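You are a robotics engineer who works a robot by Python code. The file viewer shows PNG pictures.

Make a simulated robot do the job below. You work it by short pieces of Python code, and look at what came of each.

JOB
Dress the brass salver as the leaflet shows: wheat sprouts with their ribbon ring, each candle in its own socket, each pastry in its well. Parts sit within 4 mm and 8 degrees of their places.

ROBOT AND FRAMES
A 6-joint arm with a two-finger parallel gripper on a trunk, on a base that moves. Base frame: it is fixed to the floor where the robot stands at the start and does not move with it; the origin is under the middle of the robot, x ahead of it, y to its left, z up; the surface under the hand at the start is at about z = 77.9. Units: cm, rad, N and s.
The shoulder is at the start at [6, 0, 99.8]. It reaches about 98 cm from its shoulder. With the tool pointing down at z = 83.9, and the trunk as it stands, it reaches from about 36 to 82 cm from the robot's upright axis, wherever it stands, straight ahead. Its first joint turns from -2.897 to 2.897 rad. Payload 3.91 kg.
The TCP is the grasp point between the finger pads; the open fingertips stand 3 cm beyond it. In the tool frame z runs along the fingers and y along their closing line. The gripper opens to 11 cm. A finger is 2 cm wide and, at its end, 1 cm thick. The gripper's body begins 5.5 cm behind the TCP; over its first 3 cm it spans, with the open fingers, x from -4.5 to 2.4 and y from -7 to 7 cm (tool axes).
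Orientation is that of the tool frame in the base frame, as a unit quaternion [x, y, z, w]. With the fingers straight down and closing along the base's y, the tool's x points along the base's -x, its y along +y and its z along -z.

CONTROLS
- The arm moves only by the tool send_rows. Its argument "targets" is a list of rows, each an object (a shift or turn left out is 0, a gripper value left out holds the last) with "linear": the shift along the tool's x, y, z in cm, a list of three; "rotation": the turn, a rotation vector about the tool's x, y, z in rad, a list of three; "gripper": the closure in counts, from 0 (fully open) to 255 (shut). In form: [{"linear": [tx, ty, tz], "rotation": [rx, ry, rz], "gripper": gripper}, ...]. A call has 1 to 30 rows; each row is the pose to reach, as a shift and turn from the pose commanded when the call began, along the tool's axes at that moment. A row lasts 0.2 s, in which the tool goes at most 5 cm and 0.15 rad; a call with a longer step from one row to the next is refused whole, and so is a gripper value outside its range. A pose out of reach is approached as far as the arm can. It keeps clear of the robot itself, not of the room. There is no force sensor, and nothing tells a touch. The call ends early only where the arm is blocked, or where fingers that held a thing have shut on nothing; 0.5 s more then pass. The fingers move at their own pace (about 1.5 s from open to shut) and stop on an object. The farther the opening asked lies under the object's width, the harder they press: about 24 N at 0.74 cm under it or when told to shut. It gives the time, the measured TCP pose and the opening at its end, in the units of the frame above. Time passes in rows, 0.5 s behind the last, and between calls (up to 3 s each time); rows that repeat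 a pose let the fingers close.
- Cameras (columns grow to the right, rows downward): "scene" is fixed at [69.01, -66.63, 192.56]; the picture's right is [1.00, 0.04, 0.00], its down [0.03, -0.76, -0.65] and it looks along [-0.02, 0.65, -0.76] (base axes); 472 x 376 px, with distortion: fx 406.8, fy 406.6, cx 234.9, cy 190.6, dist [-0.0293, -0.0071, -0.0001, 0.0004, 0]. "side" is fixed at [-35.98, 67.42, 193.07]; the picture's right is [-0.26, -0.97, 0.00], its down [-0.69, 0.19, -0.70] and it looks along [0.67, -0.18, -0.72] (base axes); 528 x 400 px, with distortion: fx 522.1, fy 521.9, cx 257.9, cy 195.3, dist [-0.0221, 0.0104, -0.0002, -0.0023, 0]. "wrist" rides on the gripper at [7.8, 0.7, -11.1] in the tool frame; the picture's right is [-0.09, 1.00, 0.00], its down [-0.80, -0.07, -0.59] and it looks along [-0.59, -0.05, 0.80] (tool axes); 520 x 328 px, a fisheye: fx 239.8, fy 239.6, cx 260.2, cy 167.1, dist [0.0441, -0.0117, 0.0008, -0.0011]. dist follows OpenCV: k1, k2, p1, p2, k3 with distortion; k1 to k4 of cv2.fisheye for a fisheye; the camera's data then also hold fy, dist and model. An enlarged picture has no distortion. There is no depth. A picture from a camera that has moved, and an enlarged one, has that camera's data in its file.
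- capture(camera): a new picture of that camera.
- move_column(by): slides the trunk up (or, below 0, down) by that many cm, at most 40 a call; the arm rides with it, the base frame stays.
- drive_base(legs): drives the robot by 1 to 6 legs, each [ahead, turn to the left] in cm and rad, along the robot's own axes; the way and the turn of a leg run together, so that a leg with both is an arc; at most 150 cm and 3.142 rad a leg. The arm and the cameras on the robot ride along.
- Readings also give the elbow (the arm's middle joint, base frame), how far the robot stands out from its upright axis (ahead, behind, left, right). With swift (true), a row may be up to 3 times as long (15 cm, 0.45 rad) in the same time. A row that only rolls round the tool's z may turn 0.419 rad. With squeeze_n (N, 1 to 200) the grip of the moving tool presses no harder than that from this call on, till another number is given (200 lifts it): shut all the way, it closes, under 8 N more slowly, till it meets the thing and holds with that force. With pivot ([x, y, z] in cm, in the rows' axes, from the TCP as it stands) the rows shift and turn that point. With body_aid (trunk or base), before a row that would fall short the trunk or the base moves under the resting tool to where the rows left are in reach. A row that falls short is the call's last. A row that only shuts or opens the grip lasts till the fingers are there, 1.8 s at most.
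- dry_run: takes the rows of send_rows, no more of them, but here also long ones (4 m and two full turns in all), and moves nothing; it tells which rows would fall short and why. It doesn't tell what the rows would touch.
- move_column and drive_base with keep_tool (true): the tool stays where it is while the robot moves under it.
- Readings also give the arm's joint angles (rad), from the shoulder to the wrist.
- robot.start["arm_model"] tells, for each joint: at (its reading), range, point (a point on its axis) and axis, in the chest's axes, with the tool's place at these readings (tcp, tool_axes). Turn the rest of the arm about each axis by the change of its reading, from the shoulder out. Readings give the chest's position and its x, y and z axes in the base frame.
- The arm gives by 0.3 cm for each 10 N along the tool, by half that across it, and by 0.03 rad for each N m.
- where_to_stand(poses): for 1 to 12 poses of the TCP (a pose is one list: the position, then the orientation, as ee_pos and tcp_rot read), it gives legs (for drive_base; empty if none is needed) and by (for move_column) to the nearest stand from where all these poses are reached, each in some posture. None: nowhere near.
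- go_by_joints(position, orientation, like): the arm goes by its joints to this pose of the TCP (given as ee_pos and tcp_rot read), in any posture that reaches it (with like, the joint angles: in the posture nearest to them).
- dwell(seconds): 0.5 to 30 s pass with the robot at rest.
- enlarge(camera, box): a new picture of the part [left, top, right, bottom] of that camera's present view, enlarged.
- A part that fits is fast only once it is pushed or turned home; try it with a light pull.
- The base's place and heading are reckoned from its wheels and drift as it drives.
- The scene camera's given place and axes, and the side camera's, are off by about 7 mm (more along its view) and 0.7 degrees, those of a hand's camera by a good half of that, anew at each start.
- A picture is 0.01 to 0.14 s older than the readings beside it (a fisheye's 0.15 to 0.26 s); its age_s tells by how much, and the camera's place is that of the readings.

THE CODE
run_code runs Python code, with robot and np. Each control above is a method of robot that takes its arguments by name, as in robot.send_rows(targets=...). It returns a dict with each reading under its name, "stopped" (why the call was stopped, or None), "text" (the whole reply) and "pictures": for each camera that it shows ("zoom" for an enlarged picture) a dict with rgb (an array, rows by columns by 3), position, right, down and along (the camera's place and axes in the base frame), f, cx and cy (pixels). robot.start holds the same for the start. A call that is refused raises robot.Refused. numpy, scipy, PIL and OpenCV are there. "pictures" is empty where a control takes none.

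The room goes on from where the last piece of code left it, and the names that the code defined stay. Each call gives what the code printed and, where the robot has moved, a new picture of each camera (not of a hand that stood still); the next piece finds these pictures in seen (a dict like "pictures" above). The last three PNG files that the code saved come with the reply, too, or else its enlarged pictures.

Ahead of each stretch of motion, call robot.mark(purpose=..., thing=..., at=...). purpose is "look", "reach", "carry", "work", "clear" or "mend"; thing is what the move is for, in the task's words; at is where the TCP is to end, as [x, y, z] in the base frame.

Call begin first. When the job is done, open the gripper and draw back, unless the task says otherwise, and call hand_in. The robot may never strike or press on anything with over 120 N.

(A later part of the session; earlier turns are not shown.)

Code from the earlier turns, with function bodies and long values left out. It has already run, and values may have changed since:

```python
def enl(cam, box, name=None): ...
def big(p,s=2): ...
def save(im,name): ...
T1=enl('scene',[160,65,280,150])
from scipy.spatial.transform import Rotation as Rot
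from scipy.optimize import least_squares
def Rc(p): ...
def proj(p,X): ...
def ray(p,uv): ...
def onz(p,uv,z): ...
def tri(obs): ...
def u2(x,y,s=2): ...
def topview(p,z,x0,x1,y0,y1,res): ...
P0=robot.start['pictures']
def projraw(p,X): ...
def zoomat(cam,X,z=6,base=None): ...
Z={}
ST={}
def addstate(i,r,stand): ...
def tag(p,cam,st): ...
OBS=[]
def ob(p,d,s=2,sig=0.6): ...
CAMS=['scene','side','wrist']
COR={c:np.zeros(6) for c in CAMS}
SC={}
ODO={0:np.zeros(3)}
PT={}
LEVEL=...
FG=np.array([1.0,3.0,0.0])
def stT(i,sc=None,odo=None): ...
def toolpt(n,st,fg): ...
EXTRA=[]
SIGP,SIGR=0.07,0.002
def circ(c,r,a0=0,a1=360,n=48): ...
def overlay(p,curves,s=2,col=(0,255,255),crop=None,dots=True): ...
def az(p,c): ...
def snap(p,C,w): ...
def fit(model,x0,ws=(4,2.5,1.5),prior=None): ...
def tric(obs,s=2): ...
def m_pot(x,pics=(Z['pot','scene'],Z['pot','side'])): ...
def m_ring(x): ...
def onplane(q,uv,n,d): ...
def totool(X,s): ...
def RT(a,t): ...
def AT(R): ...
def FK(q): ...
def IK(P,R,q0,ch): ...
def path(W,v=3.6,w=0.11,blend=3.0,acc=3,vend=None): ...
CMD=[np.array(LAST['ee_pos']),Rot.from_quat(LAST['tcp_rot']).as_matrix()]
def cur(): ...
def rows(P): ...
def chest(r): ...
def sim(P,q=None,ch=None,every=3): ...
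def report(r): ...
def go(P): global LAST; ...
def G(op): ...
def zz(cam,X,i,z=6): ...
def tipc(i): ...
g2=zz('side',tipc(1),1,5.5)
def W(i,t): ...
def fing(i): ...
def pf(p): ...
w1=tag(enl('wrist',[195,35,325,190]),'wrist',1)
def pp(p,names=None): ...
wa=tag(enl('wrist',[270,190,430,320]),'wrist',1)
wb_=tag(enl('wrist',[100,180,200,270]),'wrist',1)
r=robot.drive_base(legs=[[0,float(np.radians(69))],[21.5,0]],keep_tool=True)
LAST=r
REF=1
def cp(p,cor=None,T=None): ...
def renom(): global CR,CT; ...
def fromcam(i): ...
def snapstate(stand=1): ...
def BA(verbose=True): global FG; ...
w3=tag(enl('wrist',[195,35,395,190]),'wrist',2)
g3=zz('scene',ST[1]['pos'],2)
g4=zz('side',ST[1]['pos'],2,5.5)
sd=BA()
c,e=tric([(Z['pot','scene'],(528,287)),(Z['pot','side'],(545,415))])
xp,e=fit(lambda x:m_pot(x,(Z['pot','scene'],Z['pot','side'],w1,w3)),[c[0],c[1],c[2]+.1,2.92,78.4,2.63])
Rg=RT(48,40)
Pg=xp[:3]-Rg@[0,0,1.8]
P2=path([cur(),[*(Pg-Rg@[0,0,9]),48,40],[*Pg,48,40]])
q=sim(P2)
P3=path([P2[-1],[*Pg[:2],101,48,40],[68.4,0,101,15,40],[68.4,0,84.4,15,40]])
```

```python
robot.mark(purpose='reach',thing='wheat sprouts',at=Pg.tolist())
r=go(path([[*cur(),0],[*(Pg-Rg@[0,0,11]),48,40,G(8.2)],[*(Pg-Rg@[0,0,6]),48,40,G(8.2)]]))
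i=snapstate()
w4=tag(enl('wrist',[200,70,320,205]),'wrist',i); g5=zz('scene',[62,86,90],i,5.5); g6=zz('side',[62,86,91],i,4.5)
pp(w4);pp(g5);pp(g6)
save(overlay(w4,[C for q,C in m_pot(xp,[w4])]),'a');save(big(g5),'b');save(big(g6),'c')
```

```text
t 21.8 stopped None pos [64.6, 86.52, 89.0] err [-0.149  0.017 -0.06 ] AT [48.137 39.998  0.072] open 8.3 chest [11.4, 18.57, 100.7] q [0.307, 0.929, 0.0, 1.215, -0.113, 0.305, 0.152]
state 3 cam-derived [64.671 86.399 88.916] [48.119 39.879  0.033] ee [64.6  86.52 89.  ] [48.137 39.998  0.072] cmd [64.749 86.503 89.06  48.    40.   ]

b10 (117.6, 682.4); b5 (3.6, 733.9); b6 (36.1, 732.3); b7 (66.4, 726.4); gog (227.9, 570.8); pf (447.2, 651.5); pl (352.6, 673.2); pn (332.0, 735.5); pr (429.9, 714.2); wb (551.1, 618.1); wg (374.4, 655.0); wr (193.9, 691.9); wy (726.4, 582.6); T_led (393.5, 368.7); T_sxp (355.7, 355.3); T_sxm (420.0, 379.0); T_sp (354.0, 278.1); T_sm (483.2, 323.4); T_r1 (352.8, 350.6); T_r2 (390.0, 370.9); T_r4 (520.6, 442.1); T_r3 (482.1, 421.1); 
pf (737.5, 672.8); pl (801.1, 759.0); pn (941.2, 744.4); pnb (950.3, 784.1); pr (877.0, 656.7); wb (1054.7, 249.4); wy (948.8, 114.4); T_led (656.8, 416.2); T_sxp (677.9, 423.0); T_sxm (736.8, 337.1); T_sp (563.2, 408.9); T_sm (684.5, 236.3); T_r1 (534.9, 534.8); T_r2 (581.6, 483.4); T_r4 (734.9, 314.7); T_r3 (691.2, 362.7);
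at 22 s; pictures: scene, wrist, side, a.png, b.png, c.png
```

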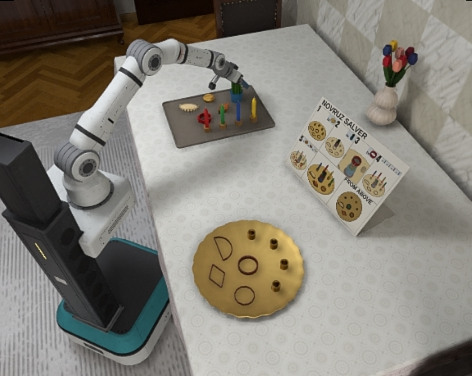

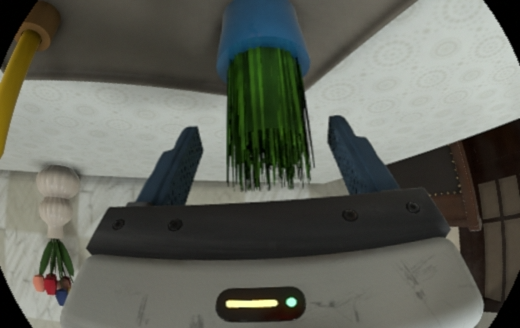

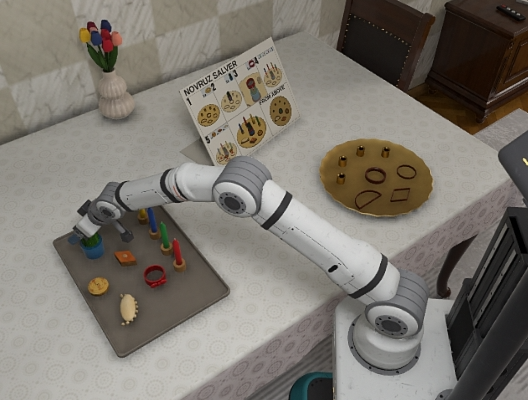

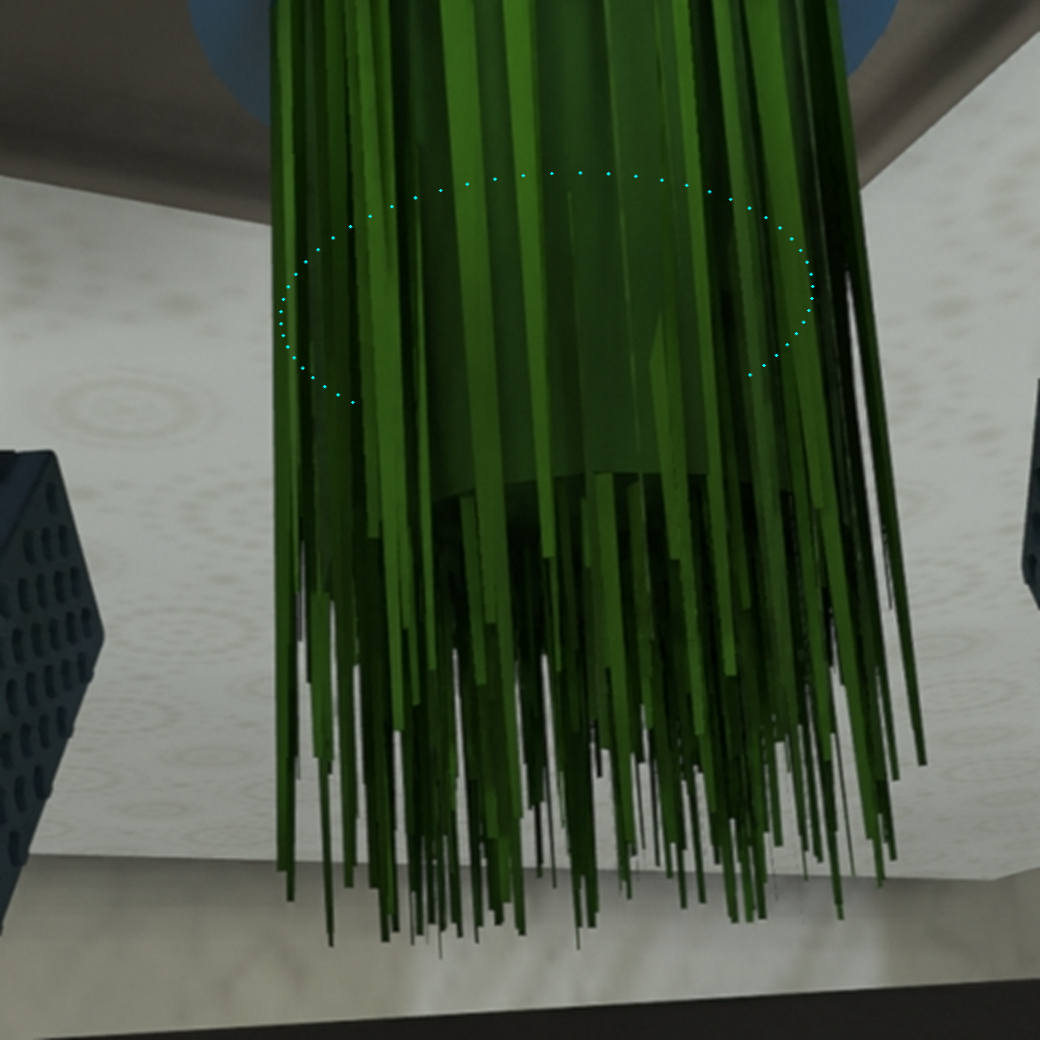

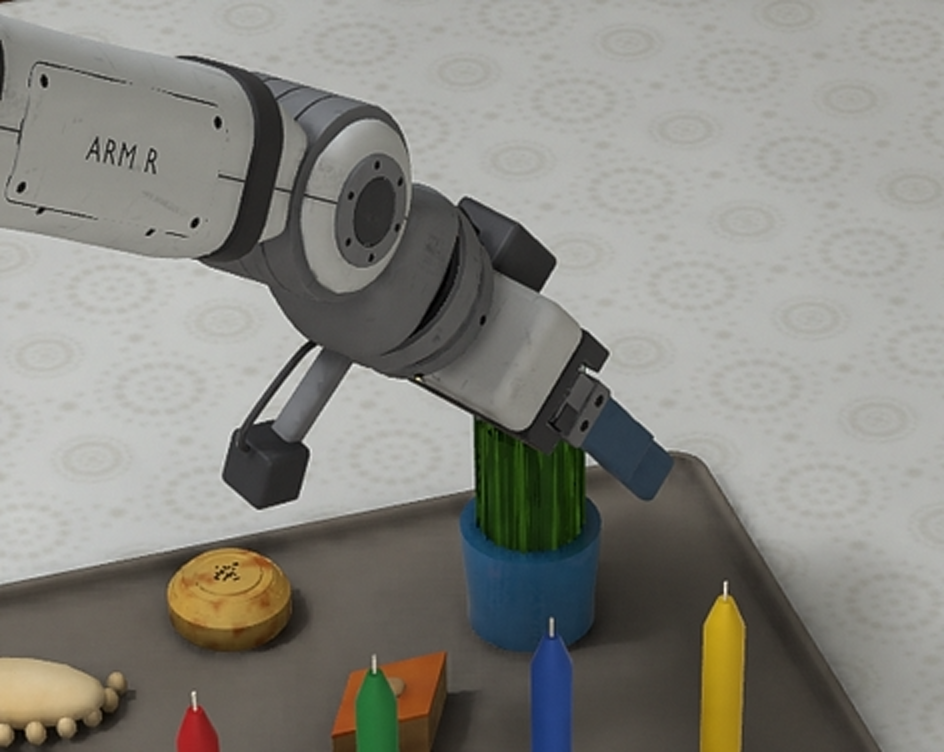

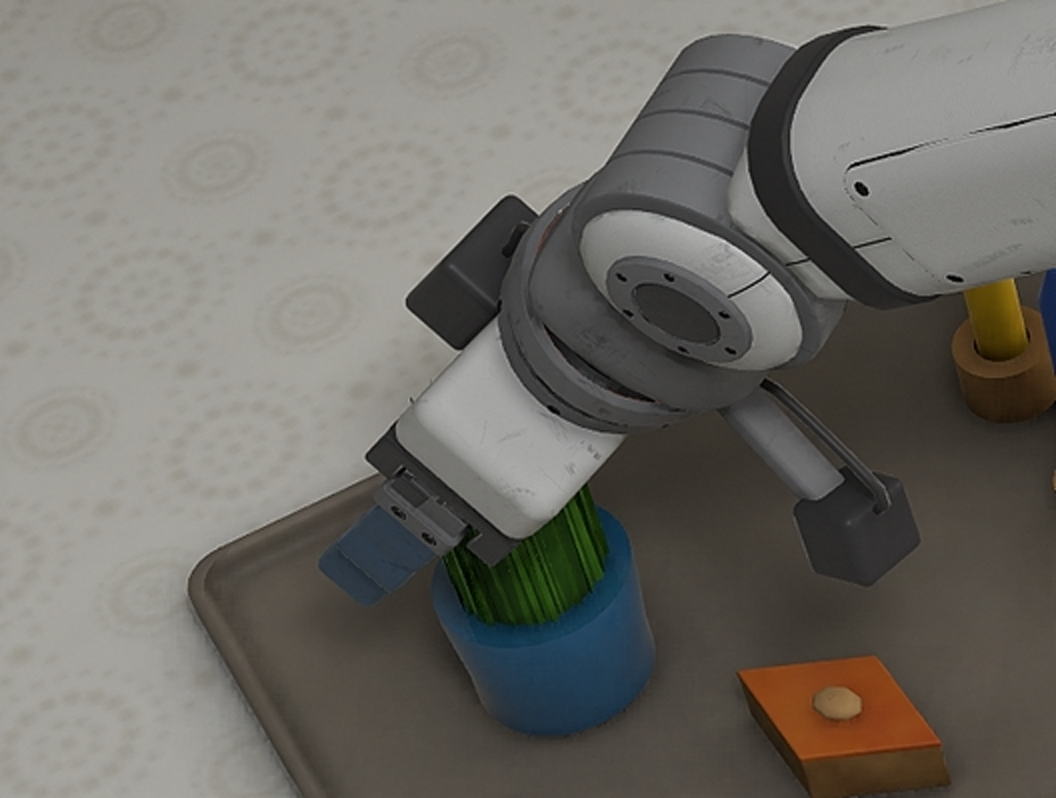

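```python
print(i,{k:(v if k not in('rgb','sm') else v.shape) for k,v in w4.items()}); print(ST[3]['w']['position'],xp)
w5=tag(enl('wrist',[205,0,325,100]),'wrist',3); print({k:(v if k not in('rgb','sm') else v.shape) for k,v in w5.items()})
Z['socks','side']=zz('side',[76,1,79],3,5.5); Z['wells','side']=zz('side',[63,-2,79],3,5.5)
save(overlay(w5,[C for q,C in m_pot(xp,[w5])]),'a'); save(big(Z['socks','side']),'b'); save(big(Z['wells','side']),'c'); pp(Z['wells','side'])
```

```text
3 {'position': array([55.32, 77.09, 92.44]), 'right': array([-0.696,  0.716,  0.058]), 'down': array([0.21 , 0.125, 0.97 ]), 'along': array([ 0.687,  0.687, -0.238]), 'f': 870.9, 'cx': 260.7, 'cy': 378.3, 'age_s': 0.18, 'rgb': (520, 520, 3), 'cam': 'wrist', 'st': 3}
[55.32 77.09 92.44] [68.104 90.229 83.085  2.944 78.35   2.628]
{'position': array([55.32, 77.09, 92.44]), 'right': array([-0.696,  0.716,  0.058]), 'down': array([0.21 , 0.125, 0.97 ]), 'along': array([ 0.687,  0.687, -0.238]), 'f': 866.3, 'cx': 238.0, 'cy': 747.7, 'age_s': 0.18, 'rgb': (520, 520, 3), 'cam': 'wrist', 'st': 3}
c2 (419.2, 449.6); d1 (526.7, 516.0); d2 (561.7, 398.7); d3 (733.0, 383.5); d4 (702.1, 501.3);
at 22 s; pictures: a.png, b.png, c.png
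```

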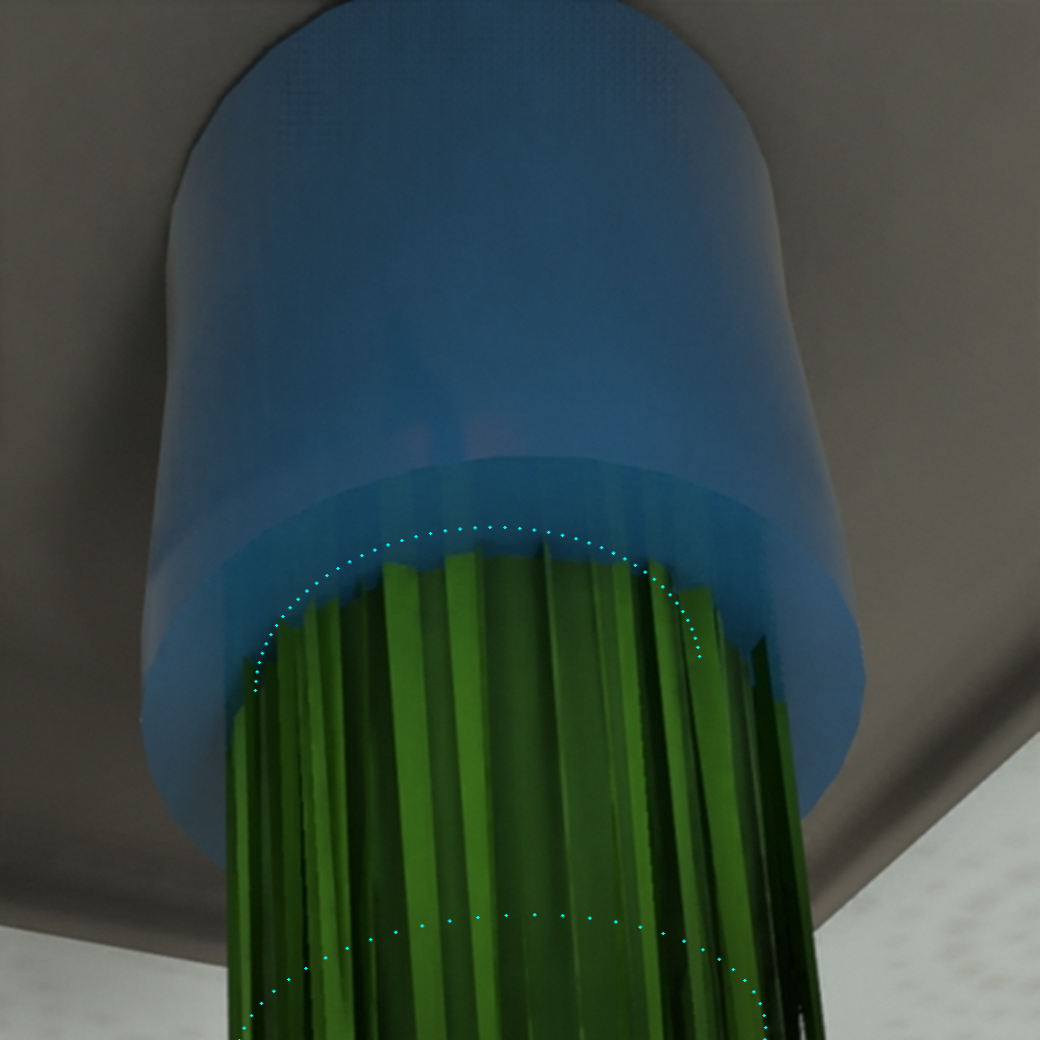

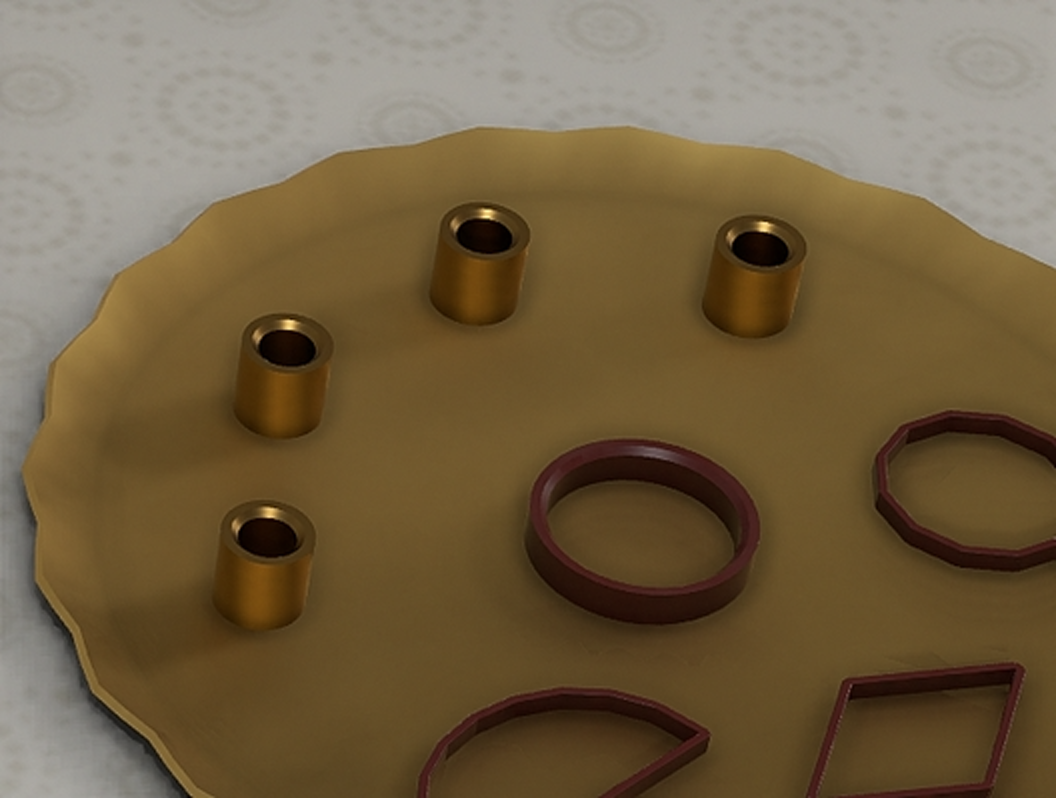

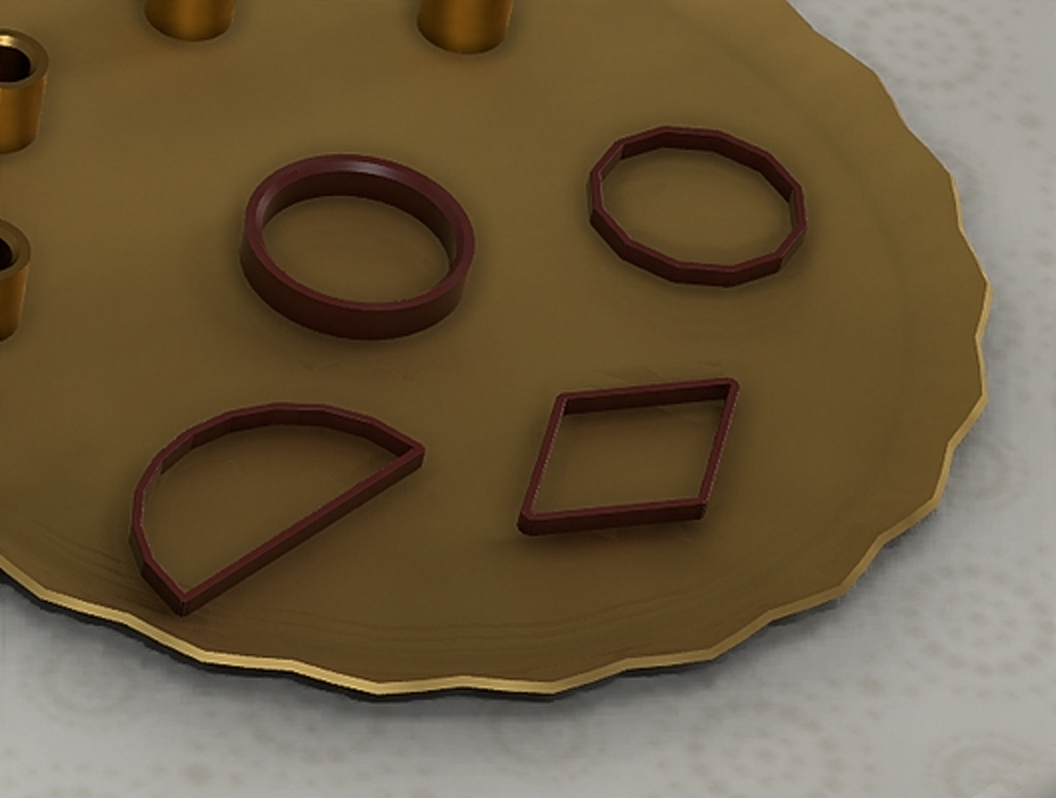

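```python
g5=zz('scene',[62,86,86],3,6); g6=zz('side',[63,86,84],3,6); w5=tag(enl('wrist',[205,0,325,100]),'wrist',3)
qq=cp(w5); c=onz(qq,u2(503,690),83.09); print(c)
def m_pot2(x,pics,ext=100):
    M=[]
    for p in pics:
        a=az(p,np.array([x0p[0],x0p[1],80])); M+=[(p,circ([x[0],x[1],x[2]],x[3],a-ext,a+ext)),(p,circ([x[0],x[1],x[4]],x[5],a-70,a+70))]
    return M
x0p=[c[0],c[1],83.09,2.94,78.35,2.63]
xp2,e=fit(lambda x:m_pot2(x,(g5,g6,w5)),x0p,ws=(8,5,3,2),prior=lambda x:(x[2:]-x0p[2:])/.05); print(xp2,e)
save(np.hstack([overlay(p,[C for q,C in m_pot2(xp2,[p])],crop=([xp2[0],xp2[1],84],500,600)) for p in (g5,g6)]),'a')
save(overlay(w5,[C for q,C in m_pot2(xp2,[w5])]),'b')
T1b=tag(enl('scene',[160,65,280,150]),'scene',3); save(np.hstack([T1['rgb'],T1b['rgb']]),'c')
print('rim centre in tool',totool(xp2[:3],ST[3]),'top',totool(xp2[:3]+[0,0,7.3],ST[3]))
```

```text
[63.794 85.944 83.09 ]
[64.324 86.833 83.114  2.953 78.391  2.63 ] 0.06385481637721586
rim centre in tool [3.65  0.545 4.512] top [-1.031  0.55  -1.09 ]
at 22 s; pictures: a.png, b.png, c.png
```

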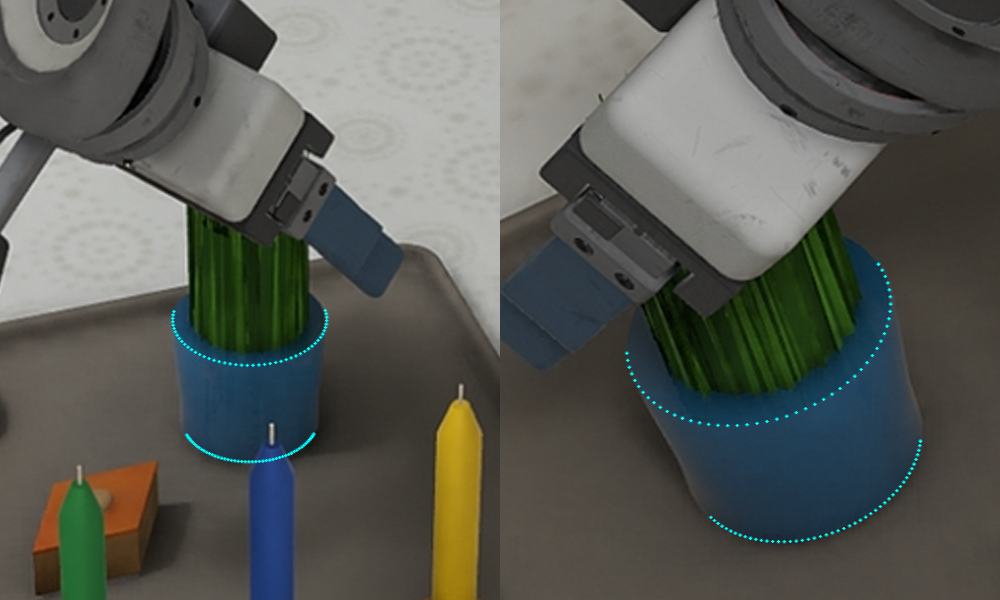

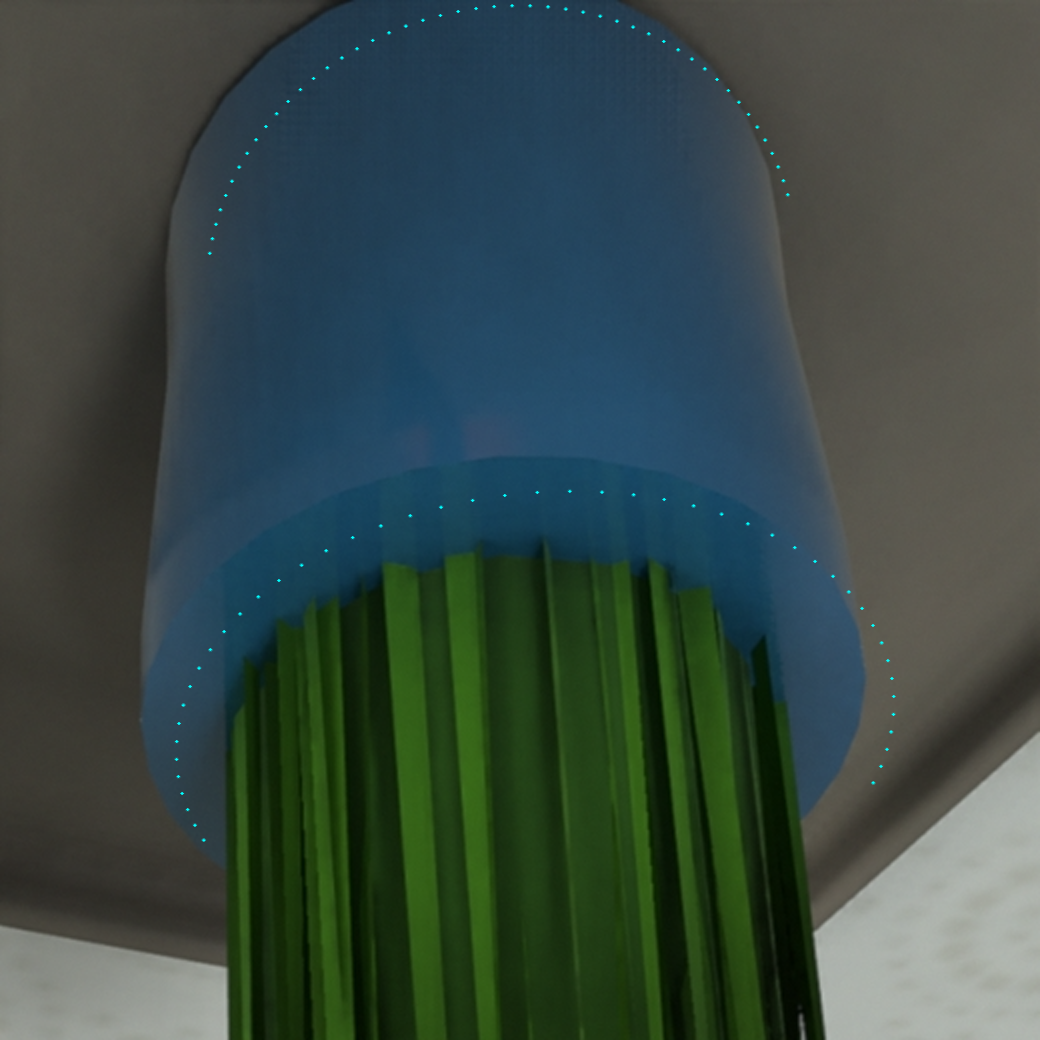

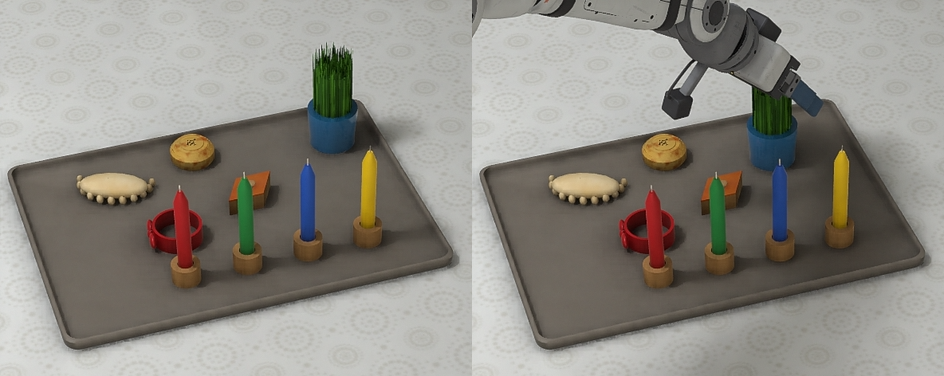

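```python
POT=np.array([2.95,4.72,2.63])
def m_pot3(x,p,ext=115): return m_pot2([x[0],x[1],x[2],POT[0],x[2]-POT[1],POT[2]],[p],ext)
# initial guess from hand-picked outline points
def fitpts(p,model,pts,x0,prior=None):
    q=cp(p)
    def r(x):
        e=[]
        for C,P in zip(model(x),pts):
            uv=proj(q,C); t=np.gradient(uv,axis=0); t/=np.linalg.norm(t,axis=1)[:,None]
            for a in P:
                a=u2(*a); k=np.linalg.norm(uv-a,axis=1).argmin(); d=a-uv[k]; e.append(d[0]*t[k,1]-d[1]*t[k,0])
        if prior is not None: e+=list(np.atleast_1d(prior(x)))
        return np.array(e)
    s=least_squares(r,x0); return s.x,np.abs(s.fun).max()
xw,e=fitpts(w5,lambda x:[circ(x,POT[0],n=400),circ(x-[0,0,POT[1]],POT[2],n=400)],[[(535,456),(142,720),(864,680),(215,860),(810,808),(300,515),(750,510)],[(222,98),(290,28),(720,80),(660,20),(185,165)]],[64.4,86.5,83.0]); print(xw,e)
xw,e=fit(lambda x:m_pot3(x,w5),xw); print(xw,e)
print('in tool',totool(xw,ST[3]))
save(overlay(w5,[C for q,C in m_pot3(xw,w5)]),'a')
save(big(g5),'b');save(big(g6),'c');pp(g5);pp(g6)
# sprout top
qq=cp(w4); n_=np.array([np.cos(np.radians(48)),np.sin(np.radians(48)),0])
for uv in [(280,872),(923,765),(440,958),(290,902),(885,886)]: print(onplane(qq,u2(*uv),n_,n_@xw)-xw)
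```

```text
[64.358 86.504 83.009] 2.9140178639970116
[64.382 86.542 82.972] 0.10868177337833754
in tool [3.877 0.308 4.506]
b10 (81.2, 618.6); b7 (25.7, 666.5); gog (201.0, 497.5); pf (439.1, 585.1); pl (336.4, 608.7); pn (314.1, 676.4); pnb (317.2, 718.0); pr (420.3, 653.2); wb (551.9, 548.9); wg (360.1, 589.0); wr (164.2, 629.0); wy (742.3, 510.3); T_led (380.8, 278.1); T_sxp (339.8, 263.5); T_sxm (409.6, 289.2); T_sp (338.0, 179.6); T_sm (478.2, 228.8); T_r1 (336.6, 258.4); T_r2 (377.0, 280.5); T_r4 (518.8, 357.7); T_r3 (477.0, 334.9); 
pf (737.9, 587.5); pl (821.8, 701.2); pn (1006.8, 681.9); pnb (1018.8, 734.3); pr (922.1, 566.2); T_led (631.5, 248.8); T_sxp (659.2, 257.9); T_sxm (737.0, 144.5); T_sp (507.9, 239.2); T_sm (668.0, 11.4); T_r1 (470.6, 405.3); T_r2 (532.2, 337.6); T_r4 (734.5, 114.9); T_r3 (676.8, 178.3); 
[ 1.78  -1.603  7.119]
[-1.75   1.576  6.639]
[ 0.921 -0.83   7.826]
[ 1.728 -1.556  7.347]
[-1.479  1.332  7.509]
at 22 s; pictures: a.png, b.png, c.png
```

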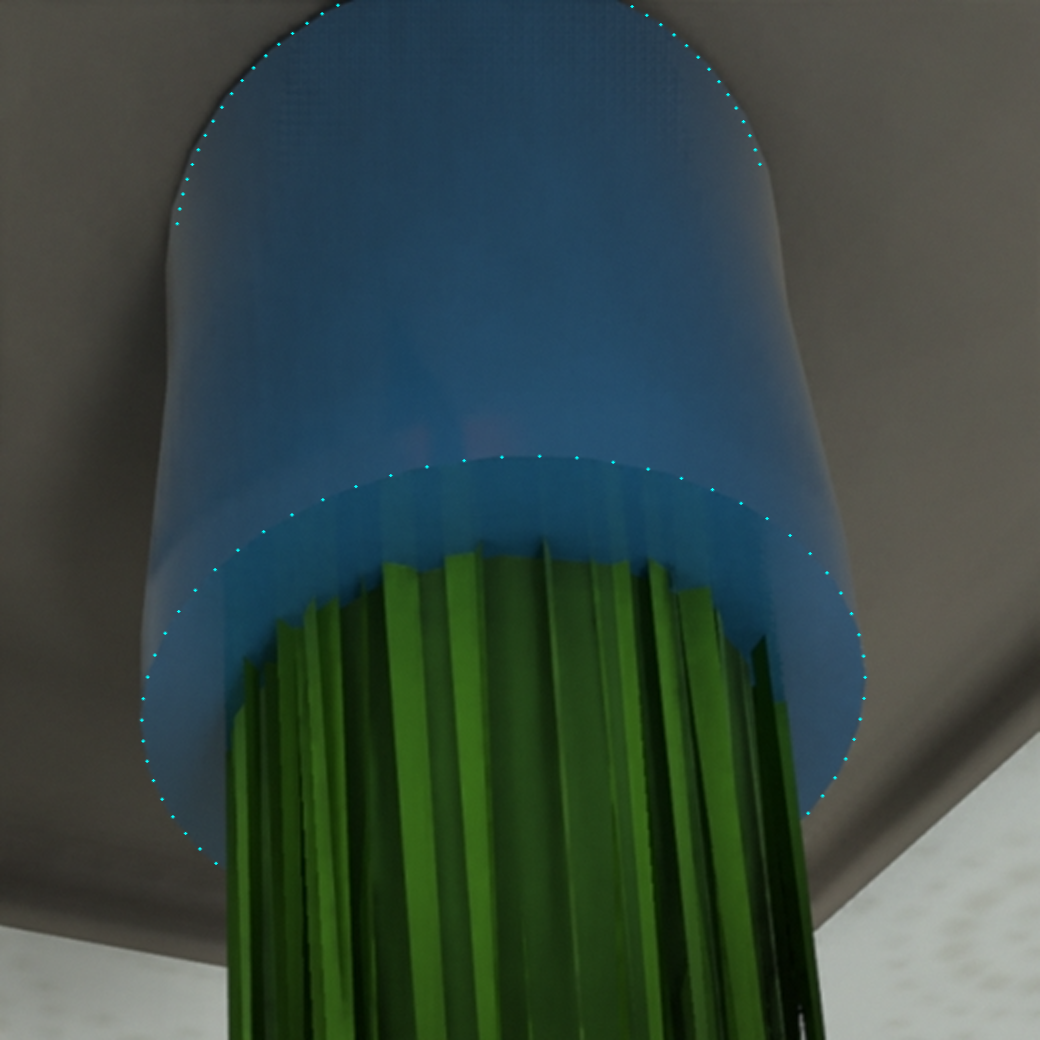

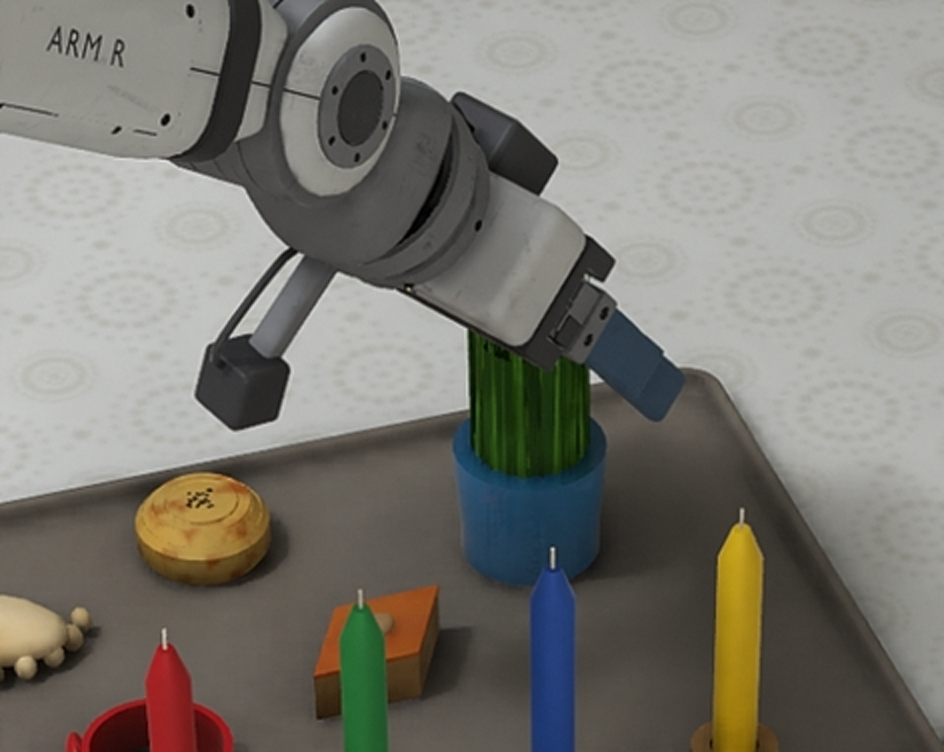

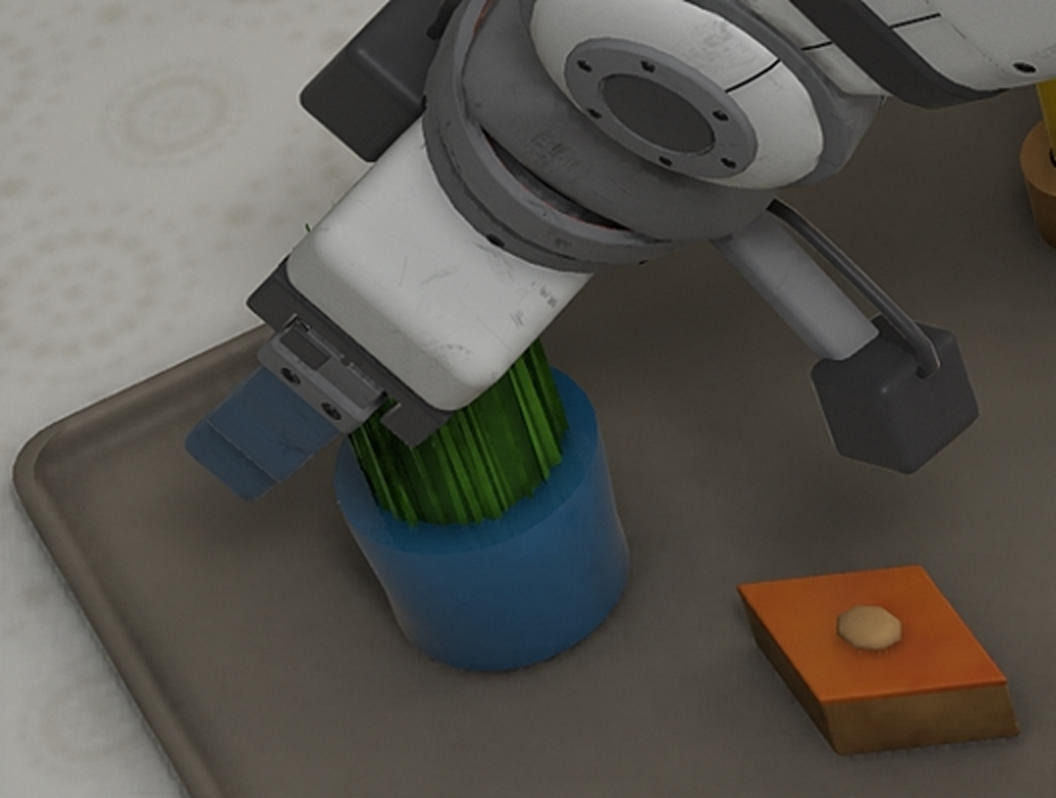

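```python
def synth(p,name,X,sig=0.6): OBS.append((p,proj(cp(p),X)[0],name,sig))
for p in (g5,g6): synth(p,'pot_t',xp2[:3]); synth(p,'pot_b',[xp2[0],xp2[1],xp2[4]])
synth(w5,'pot_t',xw,1.5); synth(w5,'pot_b',xw-[0,0,POT[1]],1.5)
ob(g5,dict(T_sm=(478.5,225))); ob(g6,dict(T_sp=(495,241),T_sxp=(645,262)))
d=totool(xw,ST[3])-[-0.35,0,1.95]
tg=cur(); tg[:3]+=ST[3]['R']@d; print(tg)
robot.mark(purpose='reach',thing='wheat sprouts',at=tg[:3].tolist())
r=go(path([cur(),tg],v=1.6,acc=2))
i=snapstate()
w6=tag(enl('wrist',[180,60,350,205]),'wrist',i)
xw2,e=fit(lambda x:m_pot3(x,w6,80),xw,ws=(8,5,3,2)); print(xw2,e,totool(xw2,ST[i]))
save(overlay(w6,[C for q,C in m_pot3(xw2,w6)]),'a'); g7=zz('scene',[62,86,86],i,6); save(big(g7),'b')
```

```text
[63.447 85.515 84.388 48.    40.   ]
t 23.3 stopped None pos [63.38, 85.64, 84.26] err [-0.067  0.125 -0.128] AT [48.137 39.998  0.072] open 8.3 chest [11.4, 18.57, 100.7] q [0.302, 0.958, 0.0, 1.299, -0.194, 0.194, 0.237]
state 4 cam-derived [63.429 85.346 84.3  ] [48.144 39.941  0.05 ] ee [63.38 85.64 84.26] [48.137 39.998  0.072] cmd [63.447 85.515 84.388 48.    40.   ]
[64.286 86.436 83.135] 0.24072692307474236 [-0.313  0.088  1.782]
at 23 s; pictures: scene, wrist, side, a.png, b.png
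```

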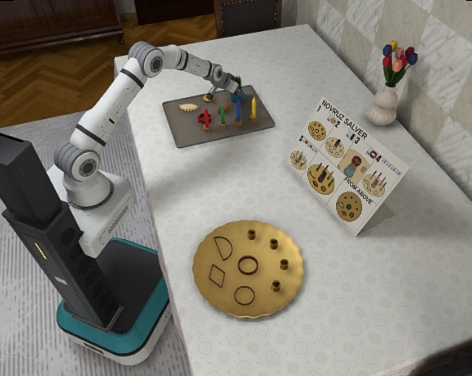

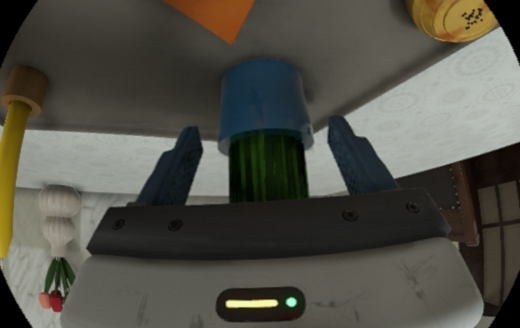

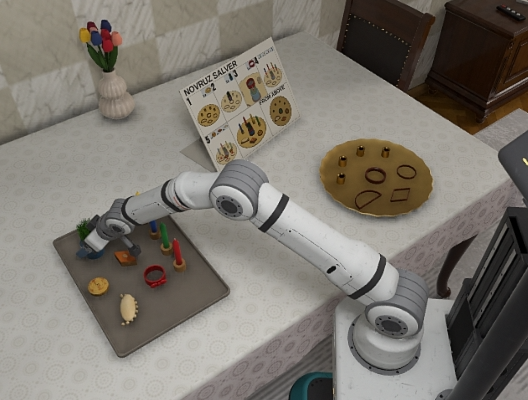

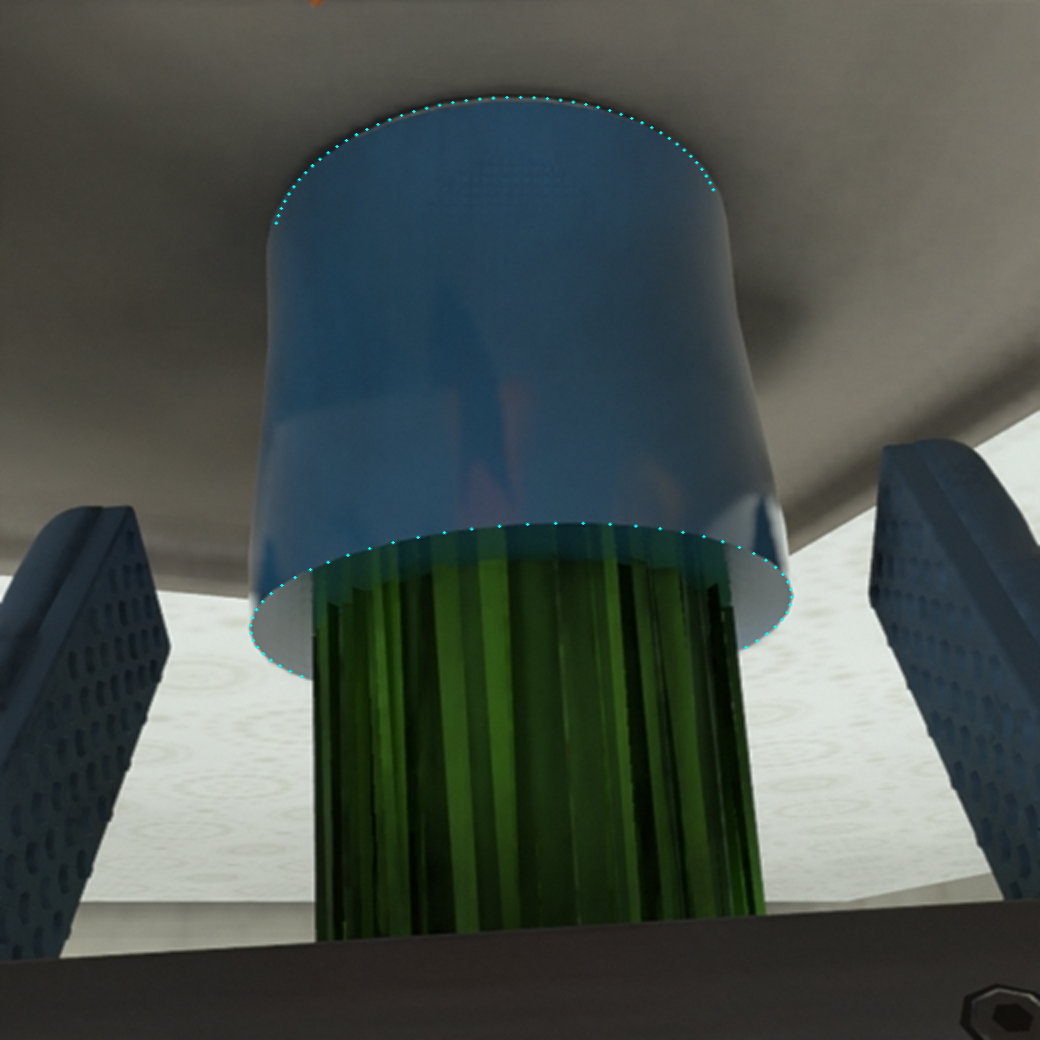

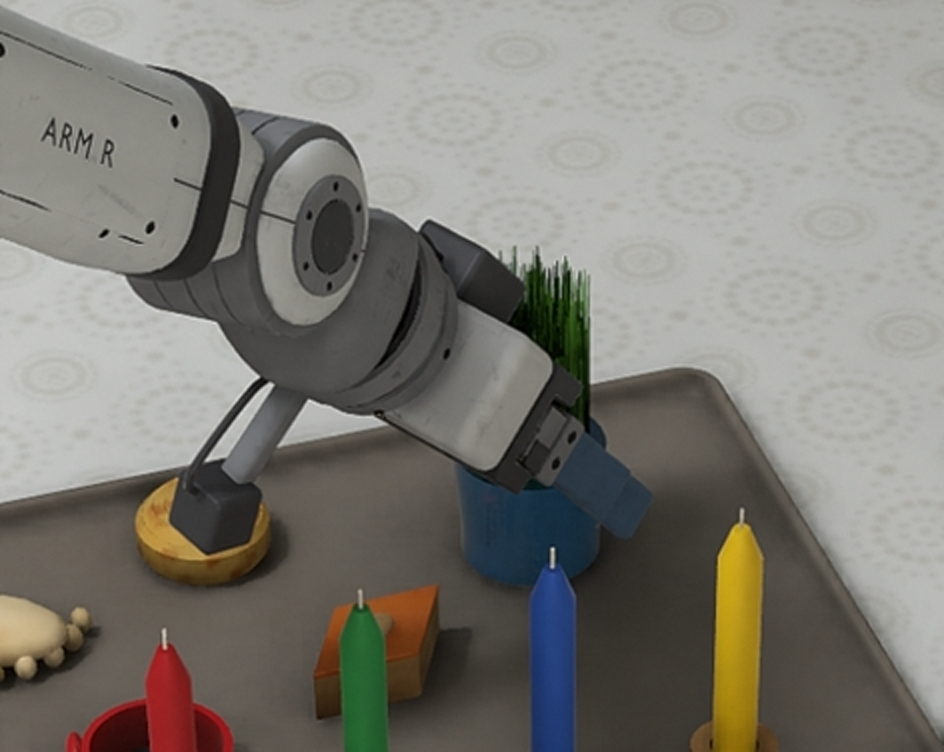

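```python
ob(g7,dict(T_sm=(446.5,354))); synth(w6,'pot_t',xw2,1.5); synth(w6,'pot_b',xw2-[0,0,POT[1]],1.5)
A_,B_=Z['socks','scene'],Z['socks','side']
init=dict(sb=((302,82),(269,532)),sr=((547,188),(287,344)),sy=((661,411),(485,232)),sg=((572,651),(761,244)),cw=((263,434),(645,519)))
FITS={}
for n,(a_,b_) in init.items():
    c,e=tric([(A_,a_),(B_,b_)])
    R0,h0=(3.25,1.1) if n=='cw' else (1.34,2.7)
    def m(x,pics=(A_,B_)):
        M=[]
        for p in pics:
            a=az(p,c); M+=[(p,circ(x[:3],x[3],a+95,a+265,30)),(p,circ(x[:3],x[3],a-70,a+70,30)),(p,circ(x[:3]-[0,0,x[4]],x[3],a-70,a+70,30))]
        return M
    x,e2=fit(m,[*c,R0,h0],ws=(1.5,1.25,1)); FITS[n]=x; print(n,c,np.round(e,3),x,round(e2,2))
    for p in (A_,B_):
        y,e3=fit(lambda y:m(np.r_[y,x[2:]],(p,)),x[:2],ws=(1.25,1)); synth(p,n,np.r_[y,x[2]],.4)
ob(Z['wells','side'],dict(c1=(184,599),c2=(419,449),d1=(526,517),d2=(562,398),d3=(733,383),d4=(702,502)));ob(Z['wells','scene'],dict(c1=(351,87)))
LEVEL.append((['sb','sr','sy','sg'],.015)); LEVEL[3][0].append('c1')
SIGP,SIGR=0.15,0.003
sd=BA()
for n in ['sb','sr','sy','sg','cw','c1','c2','d1','d2','d3','d4','pot_t','pot_b','wr','pnb']: print(n,PT[n],sd[4][n])
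```

```text
sb [71.073 10.362 80.796] [0.008 0.008] [71.065 10.377 80.8    1.349  2.604] 0.03
sr [78.457  6.693 80.722] [0.01 0.01] [78.444  6.689 80.792  1.347  2.611] 0.01
sy [81.447 -0.982 80.745] [0.005 0.005] [81.455 -0.989 80.785  1.346  2.614] 0.01
sg [78.55  -8.707 80.747] [0.005 0.005] [78.542 -8.704 80.778  1.347  2.6  ] 0.01
cw [69.937 -1.091 79.242] [0.009 0.009] [69.94  -1.075 79.385  3.297  1.202] 0.01
rms 0.48143080030024354
{'scene': array([-0.082, -0.071, -0.649, -0.004,  0.008, -0.001]), 'side': array([ 0.253,  0.054,  0.236, -0.   ,  0.001, -0.006]), 'wrist': array([-0.274,  0.112,  0.636,  0.   ,  0.   ,  0.004])} [0.97  3.001 0.076] {0: array([ 0.039, -0.008, -0.017]), 1: array([0., 0., 0.])}
SC 0 [ 0.069  0.087 -0.077] [-1.893  1.141 -0.538]
SC 1 [-0.056 -0.059  0.03 ] [-0.176 -1.702 -0.041]
SC 2 [ 0.014 -0.142 -0.002] [-3.22   0.071 -1.232]
SC 3 [-0.036  0.029  0.051] [ 3.038 -0.865 -0.084]
SC 4 [ 0.022  0.108 -0.01 ] [0.39  0.249 0.303]
sb [70.911 10.386 80.875] [0.221 0.226 0.149]
sr [78.255  6.701 80.873] [0.237 0.24  0.15 ]
sy [81.244 -0.954 80.873] [0.26  0.262 0.151]
sg [78.331 -8.635 80.872] [0.276 0.281 0.152]
cw [69.771 -1.023 79.477] [0.251 0.256 0.154]
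c1 [58.362  9.47  78.832] [0.22  0.226 0.153]
c2 [61.752  0.824 78.826] [0.243 0.25  0.154]
d1 [58.53  -0.873 78.83 ] [0.246 0.254 0.155]
d2 [62.411 -3.896 78.859] [0.256 0.263 0.155]
d3 [61.577 -8.806 78.857] [0.268 0.277 0.157]
d4 [57.632 -5.775 78.859] [0.259 0.268 0.156]
pot_t [64.304 86.546 83.112] [0.108 0.114 0.125]
pot_b [64.301 86.549 78.43 ] [0.111 0.115 0.136]
wr [52.294 64.756 90.943] [0.103 0.112 0.114]
pnb [56.507 75.767 78.419] [0.104 0.109 0.135]
at 23 s; pictures: none, as the robot has not moved
```

```python
def grip(g,sq=None):
    global LAST
    kw={} if sq is None else dict(squeeze_n=sq)
    r=robot.send_rows(targets=[dict(gripper=int(round(g)))],**kw); LAST=r; report(r); return r
off=np.array([-0.32,0,1.8])
Rp=RT(15,40); Pp=np.r_[PT['cw'][:2],78.27+POT[1]]-Rp@off; print(Pp)
c0=cur()
P3=path([c0,[c0[0],c0[1],101,50,40],[66,55,101,42,40],[Pp[0],Pp[1]+2,95,15,40],[*Pp[:2],Pp[2]+3.2,15,40]],v=4.4,acc=3,blend=3.5)
sim(P3,every=2)
r=grip(255,20)
```

```text
[68.417 -1.386 84.163]
0 [63.4 85.5 85.6 48.2 40. ] [ 0.3   0.93  1.3  -0.17  0.22  0.21] 0.0
2 [63.4 85.5 91.9 48.9 40. ] [ 0.3   0.84  1.28 -0.08  0.32  0.11] 0.0
4 [ 63.6  83.5 100.1  49.4  40. ] [ 0.33  0.72  1.28 -0.02  0.45  0.02] 0.0
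6 [ 64.3  74.9 101.   47.2  40. ] [ 0.42  0.56  1.52  0.09  0.36 -0.12] 0.0
8 [ 65.1  66.1 101.   44.9  40. ] [ 0.54  0.44  1.72  0.28  0.29 -0.37] 0.0
10 [ 65.8  57.4 100.9  42.5  40. ] [ 0.68  0.35  1.87  0.56  0.27 -0.72] 0.0
12 [ 66.3  48.6 100.3  38.8  40. ] [ 0.84  0.29  1.99  0.83  0.27 -1.05] 0.0
14 [66.7 39.9 99.3 34.5 40. ] [ 1.01  0.25  2.08  1.04  0.3  -1.34] 0.0
16 [67.1 31.2 98.4 30.2 40. ] [ 1.19  0.25  2.12  1.16  0.35 -1.54] 0.0
18 [67.4 22.5 97.4 25.8 40. ] [ 1.38  0.27  2.11  1.2   0.42 -1.67] 0.0
20 [67.8 13.7 96.4 21.5 40. ] [ 1.55  0.33  2.06  1.18  0.48 -1.73] 0.0
22 [68.2  5.  95.3 17.2 40. ] [ 1.7   0.41  1.96  1.14  0.53 -1.75] 0.0
24 [68.4 -0.4 90.5 15.1 40. ] [ 1.79  0.54  1.9   1.24  0.54 -1.91] 0.0
26 [68.4 -1.4 87.4 15.  40. ] [ 1.8   0.61  1.89  1.33  0.53 -2.02] 0.0
rows 27 max joint step 0.18
t 24.6 stopped None pos [63.33, 85.59, 84.22] err [-0.117  0.075 -0.168] AT [48.137 39.998  0.072] open 5.73 chest [11.4, 18.56, 100.7] q [0.302, 0.956, 0.0, 1.3, -0.19, 0.192, 0.234]
at 25 s; pictures: scene, wrist, side
```

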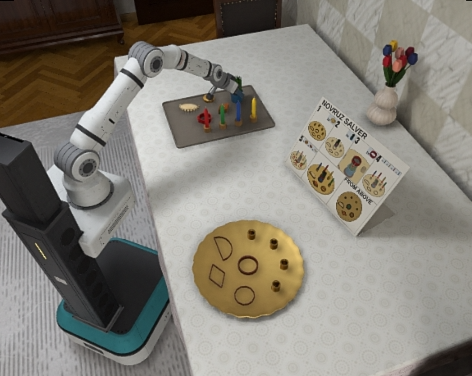

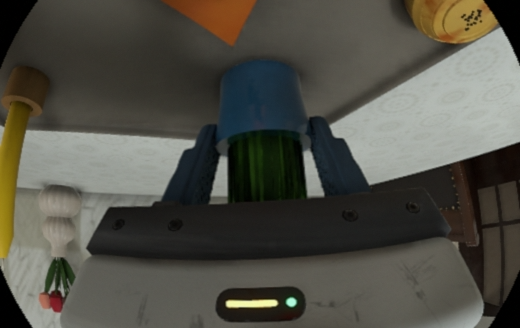

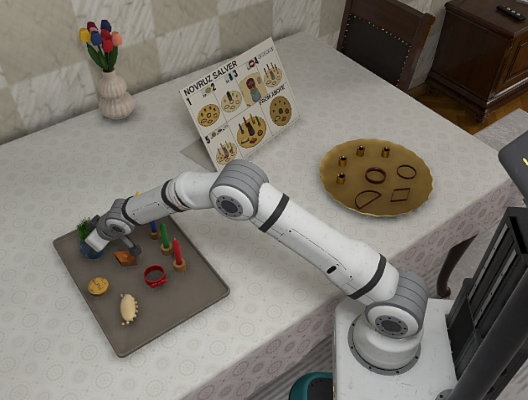

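```python
i=snapstate(); wg0=tag(enl('wrist',[180,20,350,165]),'wrist',i)
xg,e=fit(lambda x:m_pot3(x,wg0,70),xw2,ws=(8,5,3,2)); POTT=totool(xg,ST[i]); print('pot in tool',POTT,e)
robot.mark(purpose='carry',thing='wheat sprouts',at=Pp.tolist())
r=go(P3)
i=snapstate()
wg1=tag(enl('wrist',[180,20,350,165]),'wrist',i)
g8=zz('scene',[66,-1,87],i,4); g9=zz('side',[66,-1,86],i,4.5)
pp(wg1);pp(g8);pp(g9)
save(np.hstack([wg0['rgb'],wg1['rgb']]),'a');save(big(g8),'b');save(big(g9),'c')
```

```text
state 5 cam-derived [63.389 85.3   84.262] [48.185 39.862  0.057] ee [63.33 85.59 84.22] [48.137 39.998  0.072] cmd [63.447 85.515 84.388 48.    40.   ]
pot in tool [-0.415 -0.012  1.889] 0.24717089753665805
t 30.5 stopped None pos [68.25, -1.39, 87.21] err [-0.167 -0.004 -0.153] AT [14.95  39.771  0.095] open 5.73 chest [11.4, 18.53, 100.7] q [1.803, 0.625, 0.0, 1.895, 1.346, 0.525, -2.046]
state 6 cam-derived [68.37  -1.563 87.166] [15.014 39.799  0.162] ee [68.25 -1.39 87.21] [14.95  39.771  0.095] cmd [68.417 -1.386 87.363 15.    40.   ]
cw (492.8, 404.3); sr (784.0, 776.6); sy (395.7, 823.2); 
c2 (394.0, 429.5); d1 (312.3, 464.8); d2 (405.7, 532.7); d3 (379.1, 645.3); d4 (282.2, 573.2); T_led (356.8, 324.5); T_sxp (313.4, 303.5); T_sxm (339.7, 370.8); T_sp (353.2, 225.1); T_sm (406.9, 358.0); T_r1 (378.9, 255.6); T_r2 (390.7, 300.1); T_r4 (433.3, 460.2); T_r3 (420.7, 412.3); c1 (322.5, 251.0); cw (591.8, 464.3); sb (620.0, 209.8); sg (816.8, 623.7); sr (798.7, 286.1); sy (882.0, 449.3); 
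c2 (469.5, 647.1); d1 (557.5, 702.1); d2 (586.5, 605.4); d3 (726.9, 593.0); d4 (701.5, 690.0); T_led (656.0, 347.4); T_sxp (679.3, 355.8); T_sxm (748.6, 310.3); T_sp (601.2, 303.1); T_sm (741.3, 212.7); T_r1 (519.0, 401.1); T_r2 (567.6, 378.6); T_r4 (730.9, 303.3); T_r3 (683.8, 324.9); c1 (277.1, 769.6); cw (420.5, 468.0); sb (112.1, 481.7); sg (515.8, 245.4); sr (128.0, 326.7); sy (289.7, 234.9);
at 30 s; pictures: scene, wrist, side, a.png, b.png, c.png
```

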